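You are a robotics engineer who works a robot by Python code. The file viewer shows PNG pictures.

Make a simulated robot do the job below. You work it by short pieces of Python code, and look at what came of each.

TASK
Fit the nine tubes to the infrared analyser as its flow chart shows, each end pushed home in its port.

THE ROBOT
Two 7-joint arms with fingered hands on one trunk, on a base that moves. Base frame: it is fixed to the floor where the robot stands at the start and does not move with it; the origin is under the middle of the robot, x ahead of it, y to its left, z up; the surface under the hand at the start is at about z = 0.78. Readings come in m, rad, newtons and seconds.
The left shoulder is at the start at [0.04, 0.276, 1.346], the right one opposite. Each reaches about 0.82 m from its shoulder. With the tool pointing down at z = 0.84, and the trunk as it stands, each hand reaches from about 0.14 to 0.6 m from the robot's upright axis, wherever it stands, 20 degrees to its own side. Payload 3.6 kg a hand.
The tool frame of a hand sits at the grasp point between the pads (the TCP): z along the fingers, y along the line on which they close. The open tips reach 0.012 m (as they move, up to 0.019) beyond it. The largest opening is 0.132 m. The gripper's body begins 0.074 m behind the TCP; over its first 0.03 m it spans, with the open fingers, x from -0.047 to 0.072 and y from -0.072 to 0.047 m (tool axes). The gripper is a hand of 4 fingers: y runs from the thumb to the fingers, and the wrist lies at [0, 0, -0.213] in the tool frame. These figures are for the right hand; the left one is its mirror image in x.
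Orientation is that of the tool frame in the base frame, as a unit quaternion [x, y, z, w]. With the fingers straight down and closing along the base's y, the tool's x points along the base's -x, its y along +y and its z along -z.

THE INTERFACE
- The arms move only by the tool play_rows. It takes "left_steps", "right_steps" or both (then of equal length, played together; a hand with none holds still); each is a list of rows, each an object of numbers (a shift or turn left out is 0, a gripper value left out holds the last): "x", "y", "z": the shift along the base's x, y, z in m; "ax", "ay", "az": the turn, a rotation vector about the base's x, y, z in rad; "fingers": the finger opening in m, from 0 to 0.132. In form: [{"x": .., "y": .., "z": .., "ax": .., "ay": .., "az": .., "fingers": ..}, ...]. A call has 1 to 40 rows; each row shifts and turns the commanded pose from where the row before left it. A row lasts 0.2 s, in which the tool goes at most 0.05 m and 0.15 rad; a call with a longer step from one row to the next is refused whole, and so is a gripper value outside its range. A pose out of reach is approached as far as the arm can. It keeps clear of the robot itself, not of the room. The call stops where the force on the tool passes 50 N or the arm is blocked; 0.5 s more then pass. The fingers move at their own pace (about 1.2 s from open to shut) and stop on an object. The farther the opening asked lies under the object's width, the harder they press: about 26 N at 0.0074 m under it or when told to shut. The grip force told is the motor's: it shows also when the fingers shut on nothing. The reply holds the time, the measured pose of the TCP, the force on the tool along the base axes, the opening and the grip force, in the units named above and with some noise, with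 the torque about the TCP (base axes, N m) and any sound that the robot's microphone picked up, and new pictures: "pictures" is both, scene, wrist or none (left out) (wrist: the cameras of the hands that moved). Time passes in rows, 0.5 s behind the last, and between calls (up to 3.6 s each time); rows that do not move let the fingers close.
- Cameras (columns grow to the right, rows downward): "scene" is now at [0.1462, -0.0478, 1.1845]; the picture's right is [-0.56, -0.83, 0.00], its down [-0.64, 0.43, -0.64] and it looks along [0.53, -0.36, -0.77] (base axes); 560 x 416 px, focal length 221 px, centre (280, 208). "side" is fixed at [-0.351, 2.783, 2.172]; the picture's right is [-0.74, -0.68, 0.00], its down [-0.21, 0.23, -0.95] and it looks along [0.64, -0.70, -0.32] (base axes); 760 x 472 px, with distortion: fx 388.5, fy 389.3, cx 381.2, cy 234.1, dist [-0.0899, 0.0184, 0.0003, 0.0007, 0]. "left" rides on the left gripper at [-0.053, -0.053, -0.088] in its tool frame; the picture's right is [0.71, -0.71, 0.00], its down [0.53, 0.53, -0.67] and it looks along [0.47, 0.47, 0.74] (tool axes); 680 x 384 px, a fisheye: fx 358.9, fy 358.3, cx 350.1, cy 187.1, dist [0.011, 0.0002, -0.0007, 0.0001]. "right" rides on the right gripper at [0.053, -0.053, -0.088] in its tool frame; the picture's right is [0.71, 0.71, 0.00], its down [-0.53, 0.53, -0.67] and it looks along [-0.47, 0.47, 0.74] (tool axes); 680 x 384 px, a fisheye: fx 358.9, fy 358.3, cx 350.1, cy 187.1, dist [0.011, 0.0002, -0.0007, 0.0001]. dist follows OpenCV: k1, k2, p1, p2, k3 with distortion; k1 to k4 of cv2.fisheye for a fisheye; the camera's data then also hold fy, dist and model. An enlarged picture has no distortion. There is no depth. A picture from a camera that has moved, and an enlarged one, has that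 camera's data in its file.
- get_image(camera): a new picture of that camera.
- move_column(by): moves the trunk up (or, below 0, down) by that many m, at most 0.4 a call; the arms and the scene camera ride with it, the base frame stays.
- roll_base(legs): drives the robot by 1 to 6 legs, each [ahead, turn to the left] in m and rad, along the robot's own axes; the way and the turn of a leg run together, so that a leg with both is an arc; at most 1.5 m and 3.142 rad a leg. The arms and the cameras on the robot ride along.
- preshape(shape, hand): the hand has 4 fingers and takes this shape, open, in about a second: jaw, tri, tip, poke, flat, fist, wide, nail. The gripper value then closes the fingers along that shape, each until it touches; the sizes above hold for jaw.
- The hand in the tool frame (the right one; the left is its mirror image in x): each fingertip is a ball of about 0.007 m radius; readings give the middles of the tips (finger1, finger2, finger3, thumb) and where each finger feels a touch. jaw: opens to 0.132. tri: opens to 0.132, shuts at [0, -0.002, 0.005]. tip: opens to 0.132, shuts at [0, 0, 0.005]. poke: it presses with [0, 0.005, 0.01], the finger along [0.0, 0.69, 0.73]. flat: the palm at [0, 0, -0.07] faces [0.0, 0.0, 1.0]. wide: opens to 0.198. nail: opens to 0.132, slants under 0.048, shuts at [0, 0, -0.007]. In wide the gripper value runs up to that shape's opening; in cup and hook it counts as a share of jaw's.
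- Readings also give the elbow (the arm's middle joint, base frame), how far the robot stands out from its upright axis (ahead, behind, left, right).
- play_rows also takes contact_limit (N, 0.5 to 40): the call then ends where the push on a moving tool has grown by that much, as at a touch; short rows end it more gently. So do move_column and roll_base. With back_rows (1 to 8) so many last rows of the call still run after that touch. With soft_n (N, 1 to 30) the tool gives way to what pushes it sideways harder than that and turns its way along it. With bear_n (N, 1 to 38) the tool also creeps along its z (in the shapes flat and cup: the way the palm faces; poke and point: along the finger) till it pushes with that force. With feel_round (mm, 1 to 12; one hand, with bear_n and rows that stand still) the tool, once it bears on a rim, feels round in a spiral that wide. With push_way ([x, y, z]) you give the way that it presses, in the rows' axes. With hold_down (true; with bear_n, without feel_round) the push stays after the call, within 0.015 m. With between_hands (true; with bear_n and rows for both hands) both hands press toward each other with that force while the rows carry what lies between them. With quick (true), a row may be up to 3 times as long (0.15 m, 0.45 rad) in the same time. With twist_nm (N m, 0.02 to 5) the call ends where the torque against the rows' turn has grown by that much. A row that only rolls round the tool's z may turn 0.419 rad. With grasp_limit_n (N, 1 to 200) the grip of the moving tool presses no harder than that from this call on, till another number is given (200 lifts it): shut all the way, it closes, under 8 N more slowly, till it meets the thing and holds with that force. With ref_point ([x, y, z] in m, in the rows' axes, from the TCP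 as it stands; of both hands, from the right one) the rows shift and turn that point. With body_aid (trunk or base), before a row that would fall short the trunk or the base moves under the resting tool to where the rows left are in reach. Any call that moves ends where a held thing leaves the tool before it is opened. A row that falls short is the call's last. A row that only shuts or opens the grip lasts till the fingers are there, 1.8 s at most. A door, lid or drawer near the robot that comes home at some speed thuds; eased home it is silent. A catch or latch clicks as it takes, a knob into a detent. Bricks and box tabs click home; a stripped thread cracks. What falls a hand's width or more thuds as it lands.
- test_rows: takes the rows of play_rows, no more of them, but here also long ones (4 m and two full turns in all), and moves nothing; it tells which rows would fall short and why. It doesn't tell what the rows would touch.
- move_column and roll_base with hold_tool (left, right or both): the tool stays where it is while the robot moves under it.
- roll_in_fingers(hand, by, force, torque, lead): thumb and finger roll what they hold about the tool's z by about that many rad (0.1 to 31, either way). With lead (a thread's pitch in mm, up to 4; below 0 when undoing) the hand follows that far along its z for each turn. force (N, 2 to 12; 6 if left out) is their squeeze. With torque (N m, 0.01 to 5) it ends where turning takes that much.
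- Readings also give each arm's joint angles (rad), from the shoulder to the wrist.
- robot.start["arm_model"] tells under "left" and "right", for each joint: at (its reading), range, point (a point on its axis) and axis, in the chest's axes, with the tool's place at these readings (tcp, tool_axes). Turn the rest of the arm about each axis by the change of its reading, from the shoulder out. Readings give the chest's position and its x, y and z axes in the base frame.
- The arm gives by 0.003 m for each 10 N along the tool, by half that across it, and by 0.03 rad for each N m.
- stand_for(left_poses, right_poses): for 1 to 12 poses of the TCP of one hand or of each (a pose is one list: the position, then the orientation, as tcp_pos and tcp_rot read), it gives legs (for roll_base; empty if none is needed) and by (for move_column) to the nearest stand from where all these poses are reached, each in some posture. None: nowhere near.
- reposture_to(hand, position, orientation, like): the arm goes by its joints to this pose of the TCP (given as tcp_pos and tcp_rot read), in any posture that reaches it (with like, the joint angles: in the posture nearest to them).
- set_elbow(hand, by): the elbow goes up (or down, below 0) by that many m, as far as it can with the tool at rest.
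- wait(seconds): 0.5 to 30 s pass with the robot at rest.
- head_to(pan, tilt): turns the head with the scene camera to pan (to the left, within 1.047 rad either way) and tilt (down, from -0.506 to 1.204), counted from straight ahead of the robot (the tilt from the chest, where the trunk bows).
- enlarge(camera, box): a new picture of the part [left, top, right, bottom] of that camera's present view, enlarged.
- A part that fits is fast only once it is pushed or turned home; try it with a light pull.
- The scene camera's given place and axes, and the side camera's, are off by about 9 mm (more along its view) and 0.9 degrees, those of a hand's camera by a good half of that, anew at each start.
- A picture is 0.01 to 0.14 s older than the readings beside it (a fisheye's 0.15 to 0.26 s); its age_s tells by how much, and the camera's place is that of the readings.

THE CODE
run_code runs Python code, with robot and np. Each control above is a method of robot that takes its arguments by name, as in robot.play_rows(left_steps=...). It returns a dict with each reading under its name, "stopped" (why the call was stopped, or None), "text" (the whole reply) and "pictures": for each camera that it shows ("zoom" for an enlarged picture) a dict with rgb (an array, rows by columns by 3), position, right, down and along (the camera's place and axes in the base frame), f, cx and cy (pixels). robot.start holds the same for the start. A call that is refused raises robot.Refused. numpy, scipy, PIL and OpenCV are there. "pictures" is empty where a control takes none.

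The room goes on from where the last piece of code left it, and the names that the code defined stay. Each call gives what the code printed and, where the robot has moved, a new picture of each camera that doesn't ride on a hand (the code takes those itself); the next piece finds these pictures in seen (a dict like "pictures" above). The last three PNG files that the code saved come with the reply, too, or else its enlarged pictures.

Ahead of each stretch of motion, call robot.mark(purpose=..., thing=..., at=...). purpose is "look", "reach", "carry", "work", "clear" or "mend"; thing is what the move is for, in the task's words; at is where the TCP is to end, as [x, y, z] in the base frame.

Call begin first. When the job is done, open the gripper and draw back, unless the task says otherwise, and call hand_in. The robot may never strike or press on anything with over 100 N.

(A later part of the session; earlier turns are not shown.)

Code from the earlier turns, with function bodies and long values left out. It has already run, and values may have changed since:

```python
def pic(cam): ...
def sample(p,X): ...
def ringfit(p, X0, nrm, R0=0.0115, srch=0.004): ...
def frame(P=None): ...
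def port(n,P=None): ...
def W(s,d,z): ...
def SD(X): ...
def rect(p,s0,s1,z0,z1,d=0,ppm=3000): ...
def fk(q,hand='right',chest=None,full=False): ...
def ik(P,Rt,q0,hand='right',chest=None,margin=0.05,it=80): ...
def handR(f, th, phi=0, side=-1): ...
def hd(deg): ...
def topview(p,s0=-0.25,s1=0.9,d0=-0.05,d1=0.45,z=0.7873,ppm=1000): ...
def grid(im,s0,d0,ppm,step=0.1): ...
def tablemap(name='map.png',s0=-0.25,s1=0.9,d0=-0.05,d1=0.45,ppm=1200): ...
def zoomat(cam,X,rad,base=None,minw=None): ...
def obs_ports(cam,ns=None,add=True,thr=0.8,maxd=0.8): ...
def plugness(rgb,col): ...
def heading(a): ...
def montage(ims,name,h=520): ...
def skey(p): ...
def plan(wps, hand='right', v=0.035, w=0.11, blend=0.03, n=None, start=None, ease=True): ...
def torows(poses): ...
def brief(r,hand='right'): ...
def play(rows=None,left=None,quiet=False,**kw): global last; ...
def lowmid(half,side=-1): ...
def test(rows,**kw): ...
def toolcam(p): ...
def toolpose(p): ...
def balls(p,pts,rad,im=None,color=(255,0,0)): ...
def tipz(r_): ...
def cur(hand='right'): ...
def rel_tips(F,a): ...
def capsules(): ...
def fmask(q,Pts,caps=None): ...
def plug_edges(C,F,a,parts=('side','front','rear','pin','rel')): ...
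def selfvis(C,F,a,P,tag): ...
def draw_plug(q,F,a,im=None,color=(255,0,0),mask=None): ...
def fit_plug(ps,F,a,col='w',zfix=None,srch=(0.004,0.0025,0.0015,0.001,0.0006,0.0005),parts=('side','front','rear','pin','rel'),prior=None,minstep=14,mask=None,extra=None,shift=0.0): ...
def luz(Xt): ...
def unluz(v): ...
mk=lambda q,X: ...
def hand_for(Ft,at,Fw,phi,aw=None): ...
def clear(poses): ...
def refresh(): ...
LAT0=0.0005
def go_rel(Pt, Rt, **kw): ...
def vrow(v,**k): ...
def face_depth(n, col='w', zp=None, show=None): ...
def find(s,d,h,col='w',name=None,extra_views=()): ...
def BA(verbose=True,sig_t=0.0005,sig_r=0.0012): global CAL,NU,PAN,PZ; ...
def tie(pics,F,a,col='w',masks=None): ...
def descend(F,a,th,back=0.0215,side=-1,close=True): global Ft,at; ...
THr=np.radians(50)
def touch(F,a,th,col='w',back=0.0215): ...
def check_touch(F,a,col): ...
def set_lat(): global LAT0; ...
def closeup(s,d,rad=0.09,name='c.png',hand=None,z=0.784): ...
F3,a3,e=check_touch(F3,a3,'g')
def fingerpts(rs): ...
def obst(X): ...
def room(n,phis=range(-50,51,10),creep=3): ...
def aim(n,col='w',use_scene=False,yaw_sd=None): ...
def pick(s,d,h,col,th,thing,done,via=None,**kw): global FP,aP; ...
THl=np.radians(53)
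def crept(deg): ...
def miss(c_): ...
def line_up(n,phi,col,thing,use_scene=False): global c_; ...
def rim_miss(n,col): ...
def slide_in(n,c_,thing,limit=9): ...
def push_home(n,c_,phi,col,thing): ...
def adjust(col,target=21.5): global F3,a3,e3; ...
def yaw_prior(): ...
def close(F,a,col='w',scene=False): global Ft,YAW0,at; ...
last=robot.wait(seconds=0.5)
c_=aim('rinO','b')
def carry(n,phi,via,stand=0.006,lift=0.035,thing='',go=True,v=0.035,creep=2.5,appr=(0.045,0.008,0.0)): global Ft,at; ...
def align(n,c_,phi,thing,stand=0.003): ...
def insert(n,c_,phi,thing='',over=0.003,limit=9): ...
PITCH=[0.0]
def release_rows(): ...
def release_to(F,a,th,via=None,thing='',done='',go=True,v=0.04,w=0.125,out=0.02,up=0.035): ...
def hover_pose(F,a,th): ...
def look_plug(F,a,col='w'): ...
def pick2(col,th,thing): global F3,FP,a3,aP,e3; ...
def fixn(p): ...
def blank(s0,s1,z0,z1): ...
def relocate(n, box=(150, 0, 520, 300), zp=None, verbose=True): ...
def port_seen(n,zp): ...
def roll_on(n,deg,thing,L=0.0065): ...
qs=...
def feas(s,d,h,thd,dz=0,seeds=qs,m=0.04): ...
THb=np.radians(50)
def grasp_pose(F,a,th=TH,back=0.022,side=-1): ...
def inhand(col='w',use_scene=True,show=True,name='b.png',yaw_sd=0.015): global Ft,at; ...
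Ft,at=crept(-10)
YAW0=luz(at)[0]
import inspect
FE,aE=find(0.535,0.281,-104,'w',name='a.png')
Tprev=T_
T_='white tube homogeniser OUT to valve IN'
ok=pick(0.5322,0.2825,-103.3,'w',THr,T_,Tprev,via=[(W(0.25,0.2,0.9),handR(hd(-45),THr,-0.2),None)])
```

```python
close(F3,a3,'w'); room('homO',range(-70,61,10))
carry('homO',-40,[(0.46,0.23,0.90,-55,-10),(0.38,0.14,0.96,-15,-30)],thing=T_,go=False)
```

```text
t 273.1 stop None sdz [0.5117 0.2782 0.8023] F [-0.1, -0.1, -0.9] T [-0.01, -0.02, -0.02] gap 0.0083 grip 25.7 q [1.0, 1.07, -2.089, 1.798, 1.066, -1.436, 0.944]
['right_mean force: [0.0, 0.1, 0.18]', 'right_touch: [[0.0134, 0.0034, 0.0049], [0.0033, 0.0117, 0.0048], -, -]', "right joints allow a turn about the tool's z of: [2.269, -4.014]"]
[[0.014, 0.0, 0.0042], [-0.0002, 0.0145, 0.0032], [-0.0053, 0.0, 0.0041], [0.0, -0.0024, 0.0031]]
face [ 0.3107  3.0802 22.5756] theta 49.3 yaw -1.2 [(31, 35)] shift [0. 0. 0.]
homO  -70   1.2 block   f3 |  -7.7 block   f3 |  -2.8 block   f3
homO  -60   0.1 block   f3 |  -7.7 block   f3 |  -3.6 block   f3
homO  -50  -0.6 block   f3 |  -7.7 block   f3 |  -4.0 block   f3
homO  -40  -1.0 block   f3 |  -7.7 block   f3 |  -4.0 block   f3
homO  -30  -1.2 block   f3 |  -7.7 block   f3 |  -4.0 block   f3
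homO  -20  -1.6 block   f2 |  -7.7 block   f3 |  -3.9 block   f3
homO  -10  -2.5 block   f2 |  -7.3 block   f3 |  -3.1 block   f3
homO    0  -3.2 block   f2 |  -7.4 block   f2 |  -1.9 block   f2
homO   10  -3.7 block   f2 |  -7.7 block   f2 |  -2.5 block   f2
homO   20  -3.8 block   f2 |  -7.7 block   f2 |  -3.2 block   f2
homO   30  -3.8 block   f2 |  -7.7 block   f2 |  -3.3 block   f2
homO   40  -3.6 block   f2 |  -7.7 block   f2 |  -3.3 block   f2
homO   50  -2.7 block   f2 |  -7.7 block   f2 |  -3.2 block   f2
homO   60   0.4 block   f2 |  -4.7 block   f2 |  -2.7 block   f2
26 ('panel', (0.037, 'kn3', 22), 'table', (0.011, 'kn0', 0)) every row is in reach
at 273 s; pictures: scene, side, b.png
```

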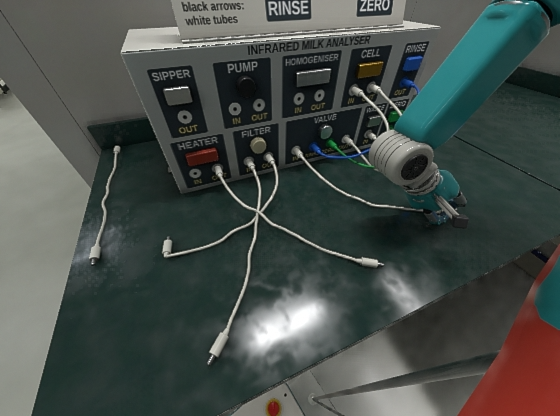

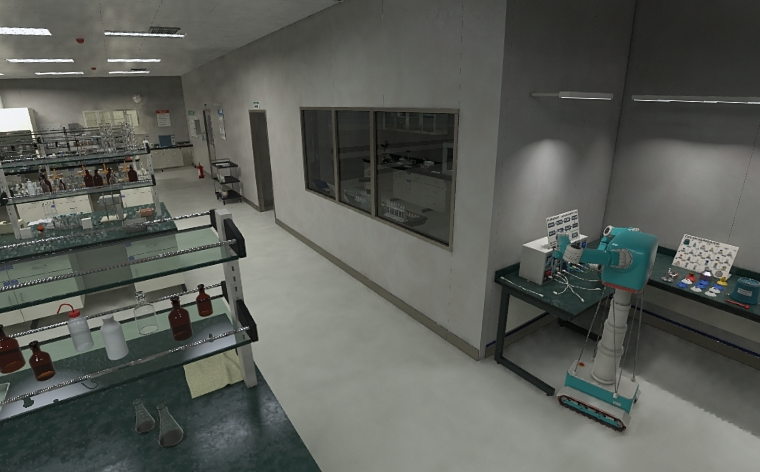

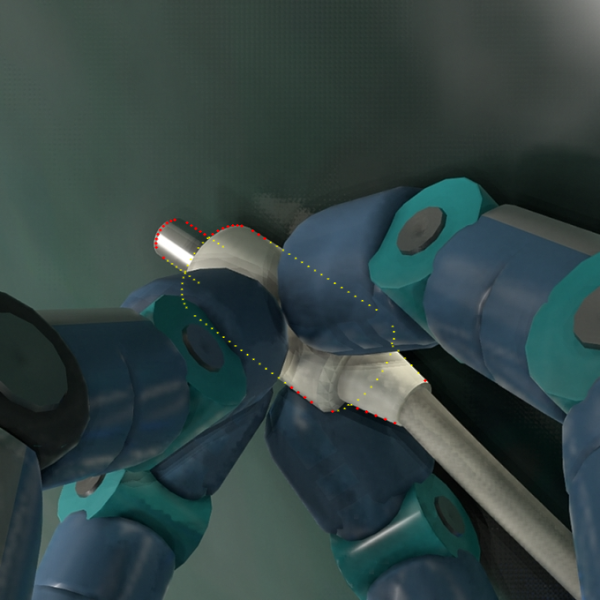

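```python
room('homO',range(-100,-59,10))
for ph in(-60,-70,-80,-90):
    carry('homO',ph,[(0.46,0.23,0.90,-55,-15),(0.38,0.14,0.96,-15,ph*0.75)],thing=T_,go=False)
    Fc,ac=crept(2.5); Pt,Rt=hand_for(Fc,ac,port('homO'),np.radians(ph))
    print(ph,min((ik(Pt,Rt,q0,chest=np.array(last['chest position']),margin=0.04,it=120) for q0 in qs),key=lambda x:round(x[1],3)))
print([j['range'] for j in robot.start['arm_model']['right']['joints']] if 'joints' in robot.start['arm_model']['right'] else robot.start['arm_model']['right'])
```

```text
homO -100   4.8 panel   f2 |   1.3 panel   f3 |   4.8 block   f3
homO  -90   4.8 panel   f2 |  -3.5 block   f3 |   1.0 block   f3
homO  -80   2.8 block   f3 |  -6.7 block   f3 |  -1.4 block   f3
homO  -70   1.2 block   f3 |  -7.7 block   f3 |  -2.8 block   f3
homO  -60   0.1 block   f3 |  -7.7 block   f3 |  -3.6 block   f3
27 ('panel', (0.037, 'kn3', 23), 'table', (0.011, 'kn0', 0)) every row is in reach
-60 (array([ 1.5747,  0.7151, -2.3567,  1.8337,  0.6559, -1.6029, -0.7427]), np.float64(1.6516655567269258e-05))
28 ('panel', (0.037, 'kn3', 24), 'table', (0.011, 'kn0', 0)) every row is in reach
-70 (array([ 1.5489,  0.6149, -2.3965,  1.7518,  0.7072, -1.6884, -0.8199]), np.float64(6.644924603978933e-05))
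29 ('panel', (0.037, 'kn3', 25), 'table', (0.011, 'kn0', 0)) every row is in reach
-80 (array([ 1.5394,  0.4908, -2.488 ,  1.661 ,  0.7896, -1.7338, -0.8727]), np.float64(0.00013751260592670972))
30 ('panel', (0.037, 'kn3', 26), 'table', (0.011, 'kn0', 0)) every row is in reach
-90 (array([ 1.4876,  0.4186, -2.5256,  1.5664,  0.8073, -1.8114, -0.977 ]), np.float64(2.355770939261594e-05))
{'at': [0.28519, 1.35961, -0.62762, 2.24606, 1.19764, -1.42593, -0.69429], 'range': [[-1.15192, 2.96706], [-0.40143, 2.56563], [-2.56563, 2.56563], [0.03491, 2.51327], [-2.86234, 2.86234], [-2.00713, 2.00713], [-3.00197, 3.00197]], 'point': [[0.019, -0.2145, 0.0015], [0.0247, -0.2823, 0.0023], [0.0375, -0.3733, -0.0155], [0.0945, -0.5798, -0.067], [0.1727, -0.5282, -0.0906], [0.2967, -0.3792, -0.1187], [0.2968, -0.3792, -0.1737]], 'axis': [[-0.0002, -0.9553, 0.2956], [-0.9594, -0.0831, -0.2694], [0.1378, -0.972, -0.1906], [0.3642, -0.1293, 0.9223], [0.6328, 0.7609, -0.1432], [0.769, -0.6392, 0.0019], [0.0022, -0.0004, -1.0]], 'slides': [False, False, False, False, False, False, False], 'tcp': [0.2971, -0.3793, -0.3316], 'tool_axes': [[-1.0, -0.0008, -0.0021], [-0.0008, 1.0, -0.0004], [0.0022, -0.0004, -1.0]]}
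at 273 s; pictures: scene, side
```

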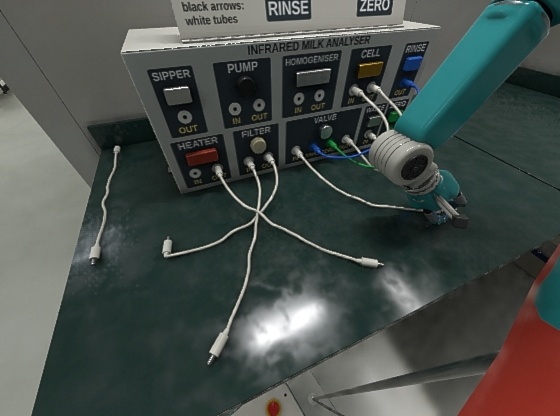

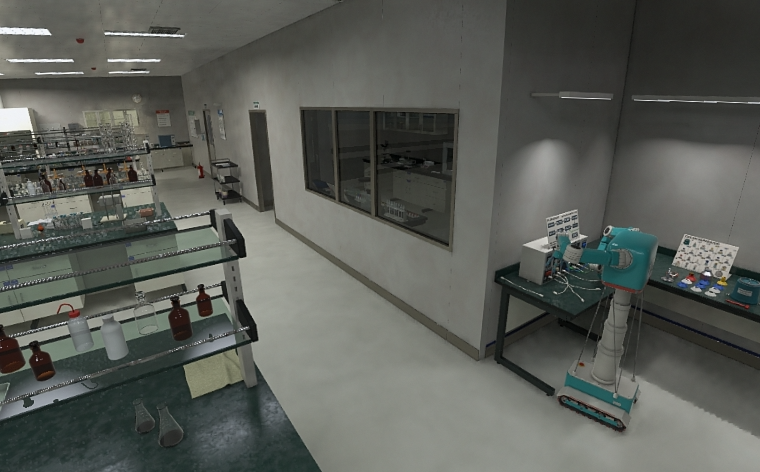

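```python
ph=-75
if carry('homO',ph,[(0.46,0.23,0.90,-55,-15),(0.38,0.14,0.96,-15,ph*0.75)],thing=T_):
    print(SD(np.array(last['right_elbow'])) if 'right_elbow' in last else [k for k in last])
    line_up('homO',ph,'w',T_)
```

```text
29 ('panel', (0.037, 'kn3', 25), 'table', (0.011, 'kn0', 0)) every row is in reach
t 279.1 stop None sdz [0.3333 0.0349 0.9621] F [0.4, -0.8, 0.6] T [-0.03, -0.01, -0.02] gap 0.0082 grip 25.5 q [1.548, 0.569, -2.426, 1.773, 0.747, -1.766, -0.813]
['right_mean force: [0.8, 0.52, 0.13]', 'right_touch: [[0.013, 0.0026, 0.0059], [0.0035, 0.0125, 0.0052], -, -]', "right joints allow a turn about the tool's z of: [4.189, -2.269]"]
[0.308  0.1772 1.268 ]
face [-0.4087  3.4506 21.2789] theta 46.2 yaw -2.2 [(28, 34)] shift [0. 0. 0.]
print match: n 11 rms 0.06 port off [-1.9628  0.7724 -1.0278] depth sd 0.32
ring [-2.0427  0.7724 -1.1207] 12.2 0.68
pin tip from port (s,d,z) [0.7833 4.1543 2.7197] yaw 0.1 pitch 1.2
t 279.9 stop None sdz [0.3327 0.0324 0.9588] F [0.4, -0.5, -0.1] T [-0.02, 0.0, 0.03] gap 0.0082 grip 26.0 q [1.546, 0.565, -2.426, 1.765, 0.754, -1.751, -0.84]
['right_touch: [[0.0133, 0.0021, 0.0061], [0.0037, 0.0132, 0.005], -, -]', "right joints allow a turn about the tool's z of: [4.363, -2.269]"]
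face [-0.5203  3.4317 21.1475] theta 45.7 yaw -2.6 [(31, 33)] shift [0. 0. 0.]
print match: n 12 rms 0.35 port off [-1.7467  0.7282 -0.1571] depth sd 0.46
ring [-1.7274  0.7282 -0.1703] 12.15 0.83
pin tip from port (s,d,z) [ 0.988   3.615  -1.0832] yaw 0.6 pitch 0.3
at 280 s; pictures: scene, side, b.png
```

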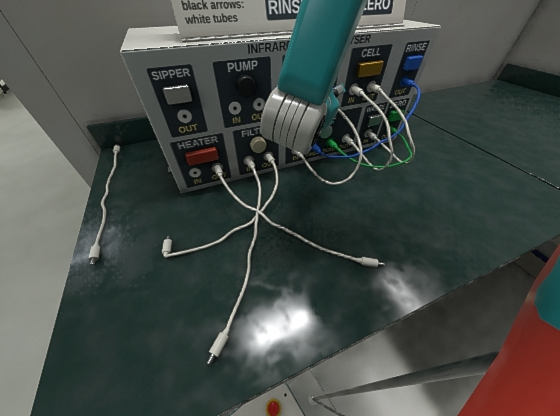

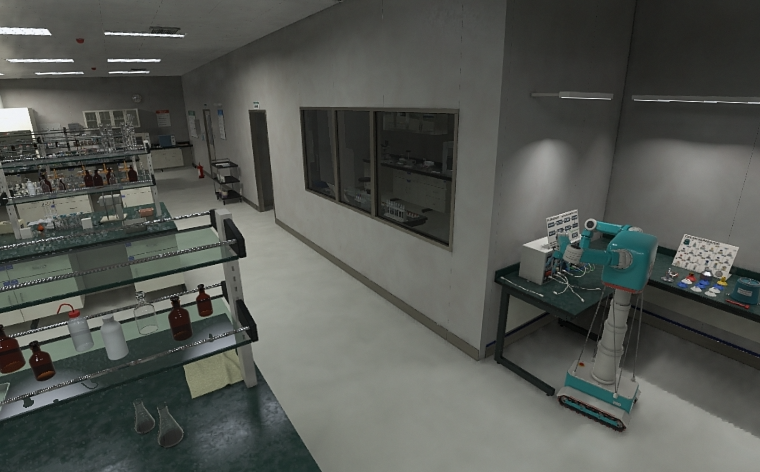

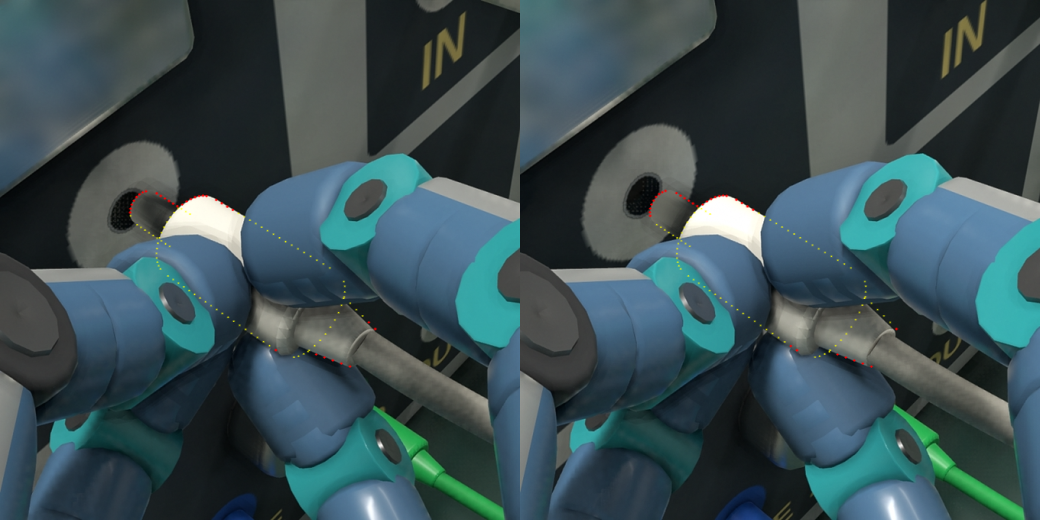

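```python
for k in range(2): c_=aim('homO','w')
room('homO',[-75,-80,-85],creep=0)
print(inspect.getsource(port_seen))
```

```text
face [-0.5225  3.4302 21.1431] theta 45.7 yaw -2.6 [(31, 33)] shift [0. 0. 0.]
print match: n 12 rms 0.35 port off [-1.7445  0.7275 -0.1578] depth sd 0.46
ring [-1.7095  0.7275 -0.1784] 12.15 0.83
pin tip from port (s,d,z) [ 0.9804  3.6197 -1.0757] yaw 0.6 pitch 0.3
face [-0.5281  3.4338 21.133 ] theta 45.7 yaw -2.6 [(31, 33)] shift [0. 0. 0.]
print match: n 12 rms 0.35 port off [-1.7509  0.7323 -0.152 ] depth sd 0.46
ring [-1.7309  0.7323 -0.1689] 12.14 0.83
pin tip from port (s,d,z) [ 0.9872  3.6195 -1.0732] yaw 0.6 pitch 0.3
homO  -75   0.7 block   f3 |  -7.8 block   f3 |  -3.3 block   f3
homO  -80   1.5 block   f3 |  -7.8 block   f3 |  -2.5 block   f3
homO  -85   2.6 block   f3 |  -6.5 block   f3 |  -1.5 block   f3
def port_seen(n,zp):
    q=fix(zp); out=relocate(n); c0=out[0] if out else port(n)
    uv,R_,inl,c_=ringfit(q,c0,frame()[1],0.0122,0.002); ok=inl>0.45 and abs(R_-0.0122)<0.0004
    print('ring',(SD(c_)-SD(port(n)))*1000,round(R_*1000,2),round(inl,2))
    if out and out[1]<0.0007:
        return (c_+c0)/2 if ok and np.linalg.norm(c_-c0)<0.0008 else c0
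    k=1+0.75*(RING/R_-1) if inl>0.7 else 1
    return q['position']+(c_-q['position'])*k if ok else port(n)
at 280 s; pictures: b.png
```

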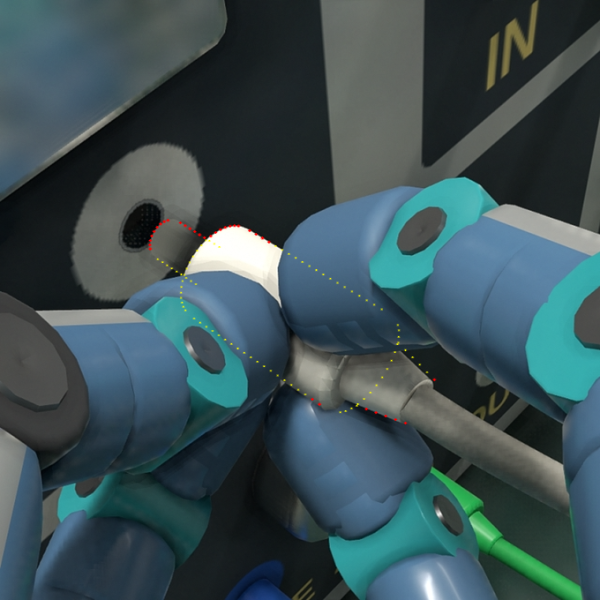

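```python
ok=push_home('homO',c_,ph,'w',T_); print(ok); tablemap()
```

```text
t 282.4 stop None sdz [0.3324 0.0176 0.9588] F [-4.4, -0.2, -2.3] T [-0.03, -0.06, -0.04] gap 0.0082 grip 25.8 q [1.529, 0.597, -2.379, 1.717, 0.717, -1.74, -0.915]
['right_touch: [[0.0128, 0.0029, 0.0064], [0.003, 0.0121, 0.0053], -, -]', "right joints allow a turn about the tool's z of: [5.585, -2.094]", 'heard: snap']
face from port (s,d,z) [ 0.427  -0.8542 -1.262 ] push 4.3
True
at 282 s; pictures: scene, side, a.png, map.png
```

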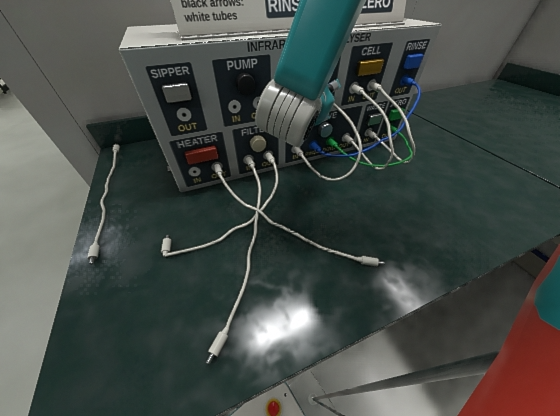

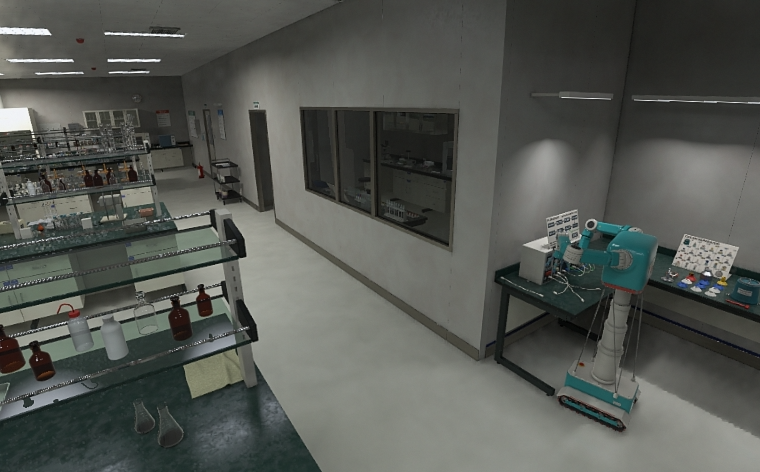

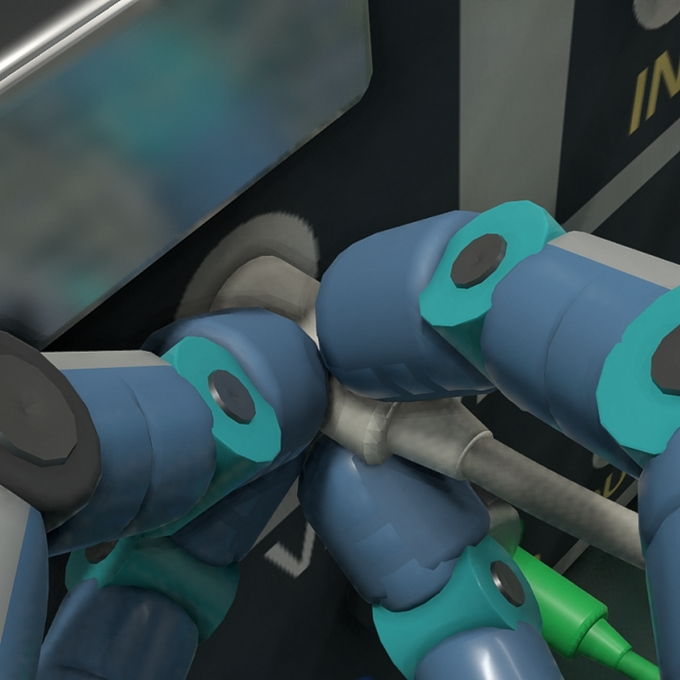

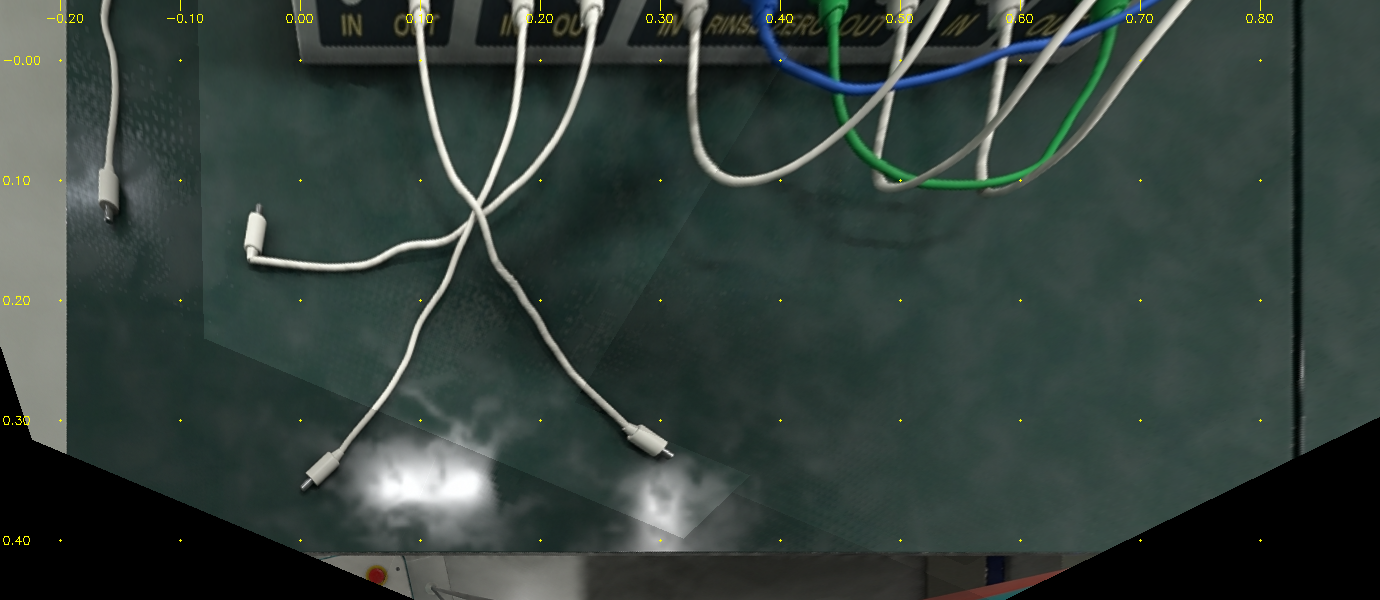

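```python
FH,aH=find(0.302,0.323,-124,'w',name='a.png')
print(last['chest position'])
for th in (50,53): print(feas(*SD(FH)[:2],heading(aH),th))
viaH=[(W(0.255,0.19,0.945),handR(hd(-50),THr,-0.55),None)]
release_to(FH,aH,np.radians(52),go=False,via=viaH)
```

```text
plug at [0.3001 0.3239 0.7864] heading -124.5 [(79, 90)]
[0.0013, 0.0, 1.2549]
(array([ 0.7911,  0.6359, -1.5193,  1.6083,  1.3297, -1.8746,  1.2958]), np.float64(8.772067993615748e-06))
(array([ 0.7941,  0.6022, -1.5256,  1.5504,  1.3504, -1.91  ,  1.2807]), np.float64(0.00019863916500430546))
28 ('panel', (0.036, 'kn3', 0), 'table', (0.026, 'kn0', 24)) every row is in reach
at 282 s; pictures: scene, side, a.png
```

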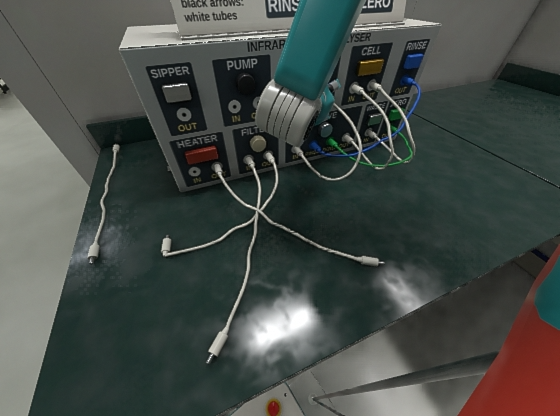

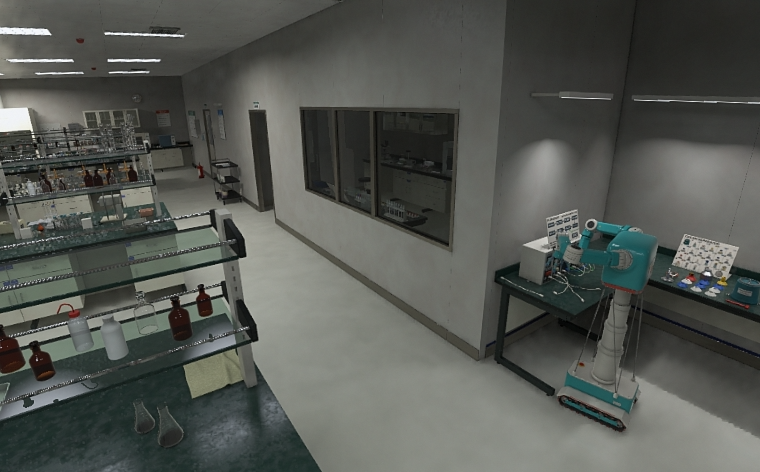

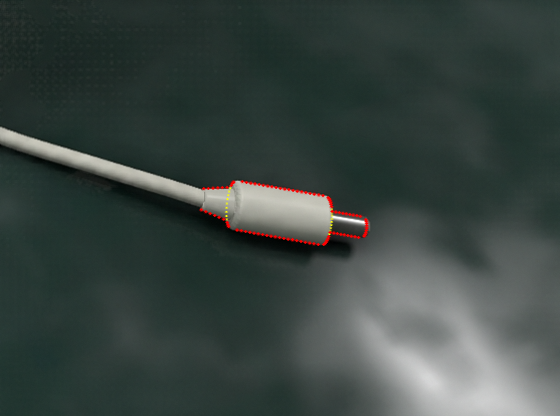

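```python
Tprev=T_; T_='white tube heater OUT to homogeniser IN'; PITCH[0]=8
ok=pick(0.3001,0.3239,-124.5,'w',np.radians(52),T_,Tprev,via=viaH); print(ok)
```

```text
plug at [0.3001 0.3239 0.7864] heading -124.5 [(76, 88)]
28 ('panel', (0.036, 'kn3', 0), 'table', (0.026, 'kn0', 24)) every row is in reach
t 283.7 stop None sdz [0.324  0.0351 0.9617] F [-0.4, 0.0, 0.4] T [-0.01, 0.02, 0.01] gap 0.0305 grip 0.1 q [1.506, 0.641, -2.382, 1.855, 0.543, -1.82, -0.866]
["right joints allow a turn about the tool's z of: [5.585, -2.269]"]
t 288.9 stop None sdz [0.2671 0.3009 0.818 ] F [0.0, 0.8, -0.5] T [0.02, -0.03, 0.0] gap 0.0295 grip 0.0 q [1.196, 0.511, -2.025, 1.552, 1.758, -1.515, 1.299]
["right joints allow a turn about the tool's z of: [1.745, -4.189]"]
[[0.0214, -0.0001, 0.0056], [0.0003, 0.0205, 0.0048], [-0.0214, -0.0003, 0.0054], [-0.0008, -0.021, 0.0052]]
hand cam: diff [-1.3975  0.4561 -1.2339] heading -125.1 (was -124.5) [(57, 60)]
t 290.8 stop stopped in row 6 (right hand): the force on the tool changed by as much as was asked; the commanded pose now lies on the row's line, as far along as the tool got sdz [0.2839 0.3141 0.8025] F [1.0, 0.4, 1.6] T [0.0, -0.04, 0.0] gap 0.0295 grip 0.1 q [1.155, 0.531, -2.046, 1.564, 1.719, -1.478, 1.311]
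['right_touch: [[0.0256, 0.0039, 0.0084], [0.0047, 0.0257, 0.0092], -, -]', "right joints allow a turn about the tool's z of: [1.745, -4.189]", "stopped in row 6 (right hand): the force on the tool changed by as much as was asked; the commanded pose now lies on the row's line, as far along as the tool got"]
face from pinch (along,left,up) [19.8823 -0.9529 -2.902 ] yaw -8.1 [(63, 71)] tcp z 0.8029
True
at 291 s; pictures: scene, side, b.png
```

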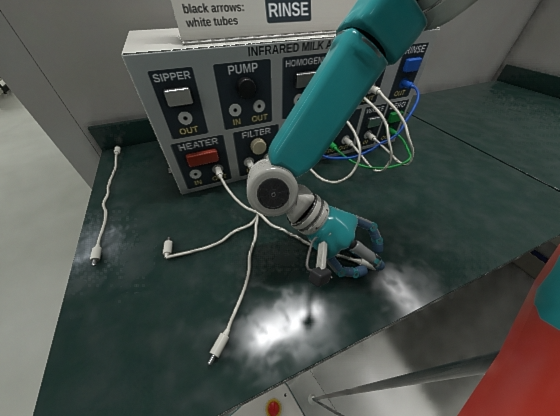

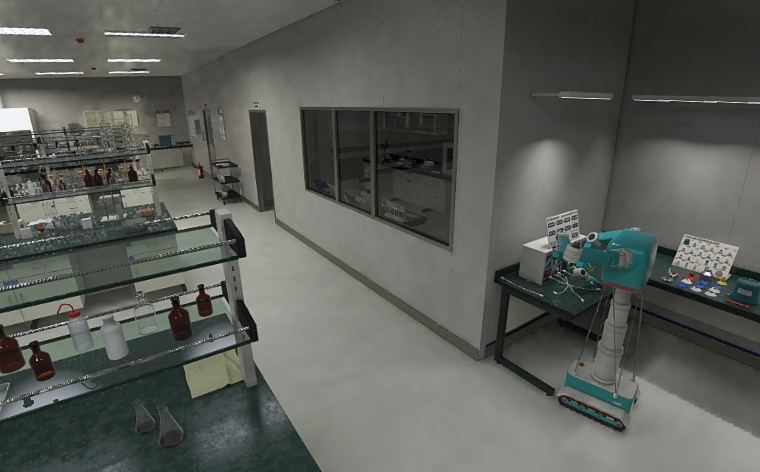

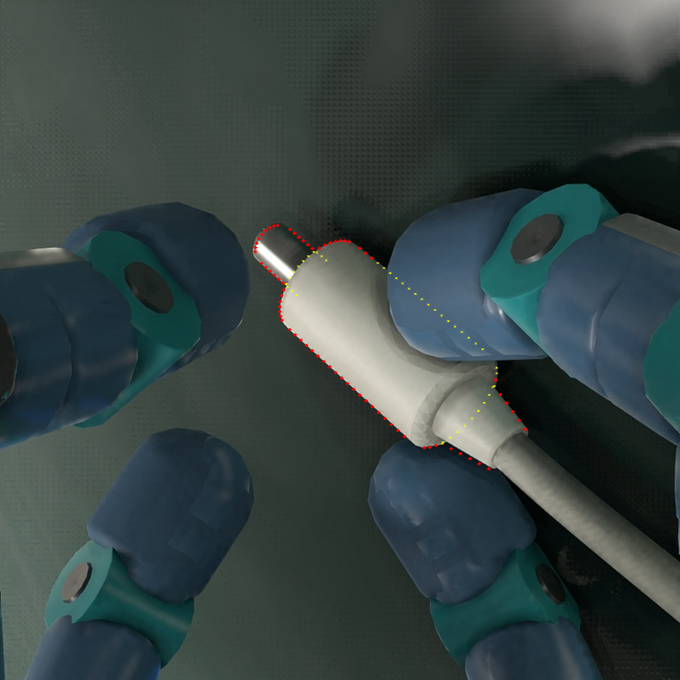

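```python
P,R=last['campose']; pinch=P+R@unluz([0,-0.0108,0.0055]); d=F3-a3*0.0215-pinch; d[2]=0.0003
play([vrow(d,az=float(np.radians(-5)))],ref_point=(pinch-P).tolist())
F3,a3,e3=check_touch(F3,a3,'w')
if 19.5<e3[0]<23.3 and abs(e3[1])<3:
    close(F3,a3,'w'); room('homI',range(-100,-29,10))
```

```text
t 291.5 stop None sdz [0.2804 0.313  0.8027] F [0.0, -0.5, 0.0] T [0.04, 0.0, -0.03] gap 0.0299 grip 0.1 q [1.143, 0.55, -2.021, 1.539, 1.758, -1.475, 1.323]
['right_touch: [[0.028, 0.0047, 0.0086], [0.0046, 0.0253, 0.0094], -, -]', "right joints allow a turn about the tool's z of: [1.92, -4.189]"]
face from pinch (along,left,up) [22.0855  1.1942 -3.3287] yaw -4.7 [(62, 67)] tcp z 0.8036
t 293.4 stop None sdz [0.2802 0.3148 0.8024] F [0.2, -0.1, -0.5] T [-0.01, 0.01, -0.02] gap 0.0087 grip 25.9 q [1.141, 0.552, -2.019, 1.538, 1.761, -1.473, 1.323]
['right_mean force: [-0.03, 0.02, 0.07]', 'right_touch: [[0.0137, 0.003, 0.005], [0.0032, 0.0111, 0.0047], -, -]', "right joints allow a turn about the tool's z of: [1.92, -4.189]"]
[[0.0152, 0.0008, 0.0042], [0.0, 0.0125, 0.0042], [-0.0046, 0.0007, 0.0048], [0.0002, -0.0026, 0.002]]
face [-2.3816  3.2541 23.3385] theta 48.7 yaw -6.3 [(43, 44)] shift [0. 0. 0.]
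homI -100   6.2 panel   f2 |   0.9 panel   f3 |   7.4 panel   f3
homI  -90   6.2 panel   f2 |   0.9 panel   f3 |   7.4 panel   f3
homI  -80   6.2 panel   f2 |   0.9 panel   f3 |   4.4 block   f3
homI  -70   6.2 panel   f2 |   0.7 block   f3 |   0.0 block   f3
homI  -60   3.0 block   f3 |  -3.8 block   f3 |  -3.2 block   f3
homI  -50  -0.2 block   f3 |  -7.7 block   f3 |  -4.2 block   f3
homI  -40  -1.1 block   f3 |  -7.7 block   f3 |  -4.6 block   f3
homI  -30  -1.2 block   f3 |  -7.7 block   f3 |  -4.6 block   f3
at 293 s; pictures: scene, side, b.png
```

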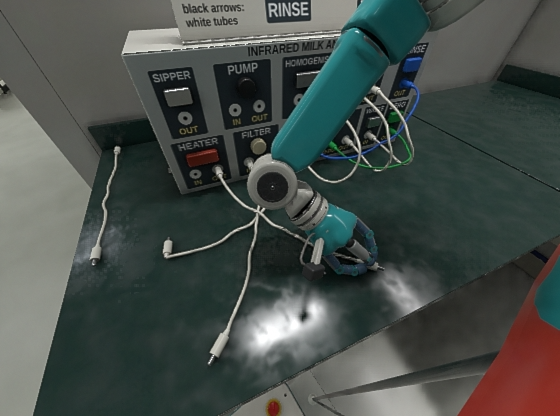

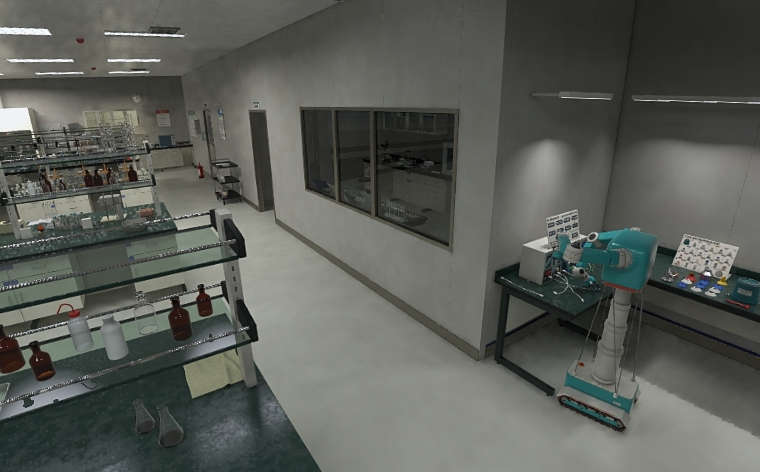

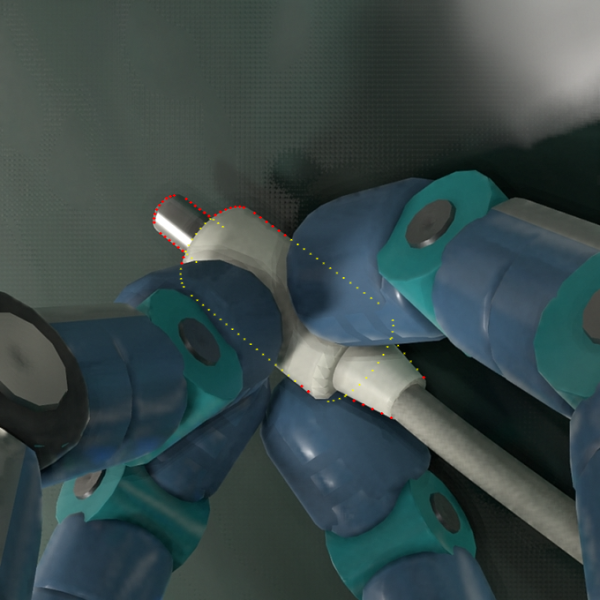

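```python
inhand('w',use_scene=True,yaw_sd=0.05); print(YAW0,LAT0)
ph=-65
carry('homI',ph,[(0.30,0.25,0.89,-70,-15),(0.275,0.15,0.955,-20,ph*0.75)],thing=T_,go=False,appr=(0.045,0.008,-0.008))
```

```text
face [-2.4526  3.2831 23.2692] theta 48.2 yaw -6.8 [(41, 44), (35, 48)] shift [-0.2505 -1.2812  1.0141]
-0.10007523000125951 -7.175144212721938e-05
32 ('panel', (0.034, 'kn3', 28), 'table', (0.009, 'kn0', 0)) every row is in reach
at 293 s; pictures: scene, side, b.png
```

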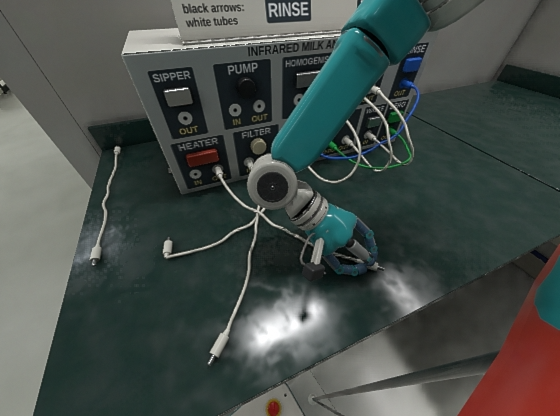

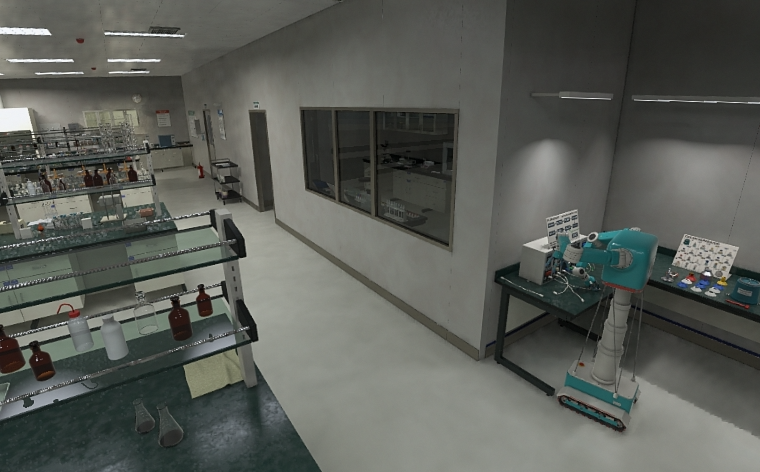

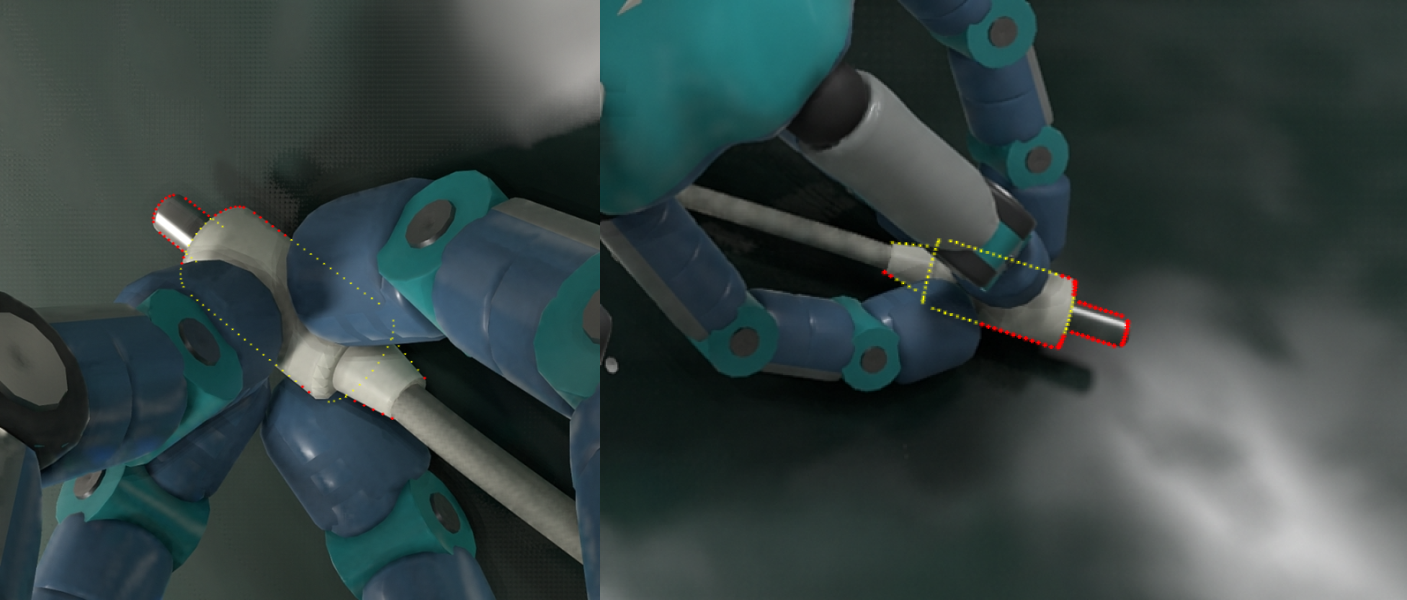

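```python
YAW0=luz(at)[0]
if carry('homI',ph,[(0.30,0.25,0.89,-70,-15),(0.275,0.15,0.955,-20,ph*0.75)],thing=T_,appr=(0.045,0.008,-0.008)):
    line_up('homI',ph,'w',T_)
```

```text
32 ('panel', (0.034, 'kn3', 28), 'table', (0.009, 'kn0', 0)) every row is in reach
t 300.3 stop None sdz [0.2855 0.0339 0.9609] F [-0.3, 0.0, -0.1] T [-0.02, -0.02, 0.0] gap 0.0084 grip 25.8 q [1.599, 0.565, -2.334, 1.794, 0.81, -1.63, -0.84]
['right_mean force: [-0.07, -0.54, -0.18]', 'right_touch: [[0.0132, 0.0028, 0.0054], [0.0028, 0.0116, 0.0071], -, -]', "right joints allow a turn about the tool's z of: [5.585, -2.269]"]
face [-2.0631  3.251  23.0894] theta 48.9 yaw -6.0 [(28, 31)] shift [0. 0. 0.]
print match: n 21 rms 2.08 port off [-1.3342  0.3982  0.7423] depth sd 0.33
ring [-1.4185  0.3982  0.7254] 12.17 0.92
pin tip from port (s,d,z) [ 3.752   3.8074 -2.2306] yaw -2.4 pitch -2.4
t 301.4 stop None sdz [0.2829 0.0332 0.9624] F [-0.1, 0.0, 0.5] T [0.02, 0.0, -0.04] gap 0.0084 grip 25.9 q [1.595, 0.553, -2.354, 1.813, 0.759, -1.655, -0.801]
['right_touch: [[0.0138, 0.0026, 0.0049], [0.0033, 0.0108, 0.0062], -, -]', "right joints allow a turn about the tool's z of: [5.585, -2.269]"]
face [-2.2694  3.3269 22.8068] theta 48.3 yaw -6.6 [(38, 42)] shift [0. 0. 0.]
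print match: n 16 rms 1.36 port off [-1.3366  1.8776  2.0368] depth sd 0.27
ring [-1.3019  1.8776  1.8422] 12.2 0.92
pin tip from port (s,d,z) [-0.6383  3.3125  1.0965] yaw 0.2 pitch 0.7
at 301 s; pictures: scene, side, b.png
```

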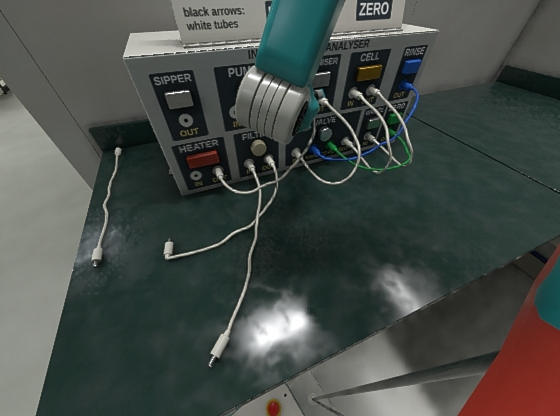

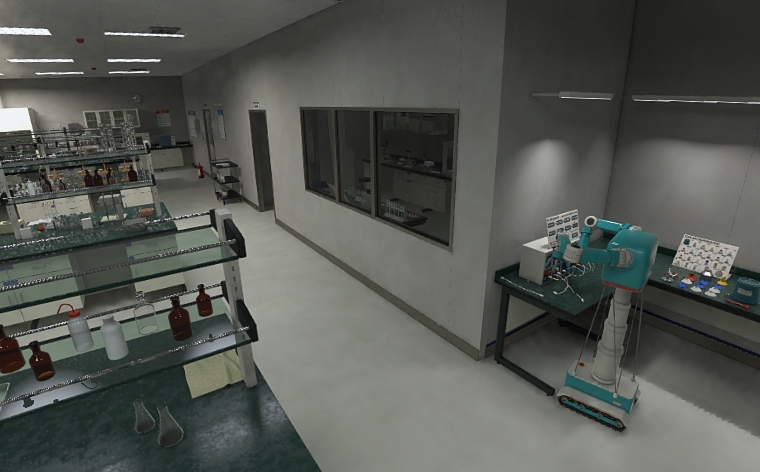

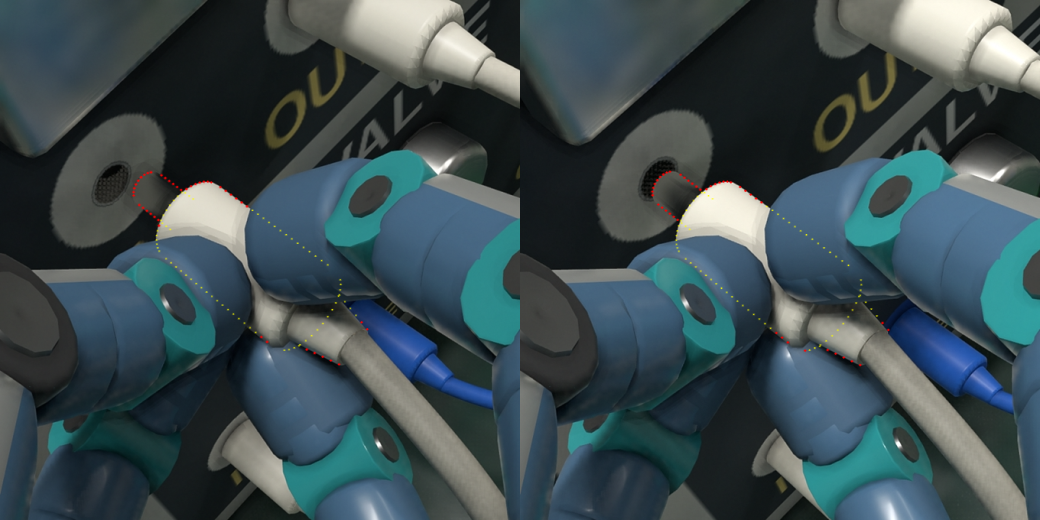

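```python
ok=push_home('homI',c_,ph,'w',T_); print(ok); tablemap()
```

```text
t 303.7 stop None sdz [0.2828 0.0189 0.9597] F [-2.7, 2.3, -4.1] T [0.05, -0.03, -0.04] gap 0.0081 grip 25.4 q [1.578, 0.593, -2.309, 1.777, 0.724, -1.644, -0.871]
['right_touch: [[0.0132, 0.0031, 0.0061], [0.003, 0.0113, 0.007], -, -]', "right joints allow a turn about the tool's z of: [5.585, -2.269]", 'heard: snap']
face from port (s,d,z) [ 0.8169 -2.8765 -2.9752] push 3.1
True
at 304 s; pictures: scene, side, a.png, map.png
```

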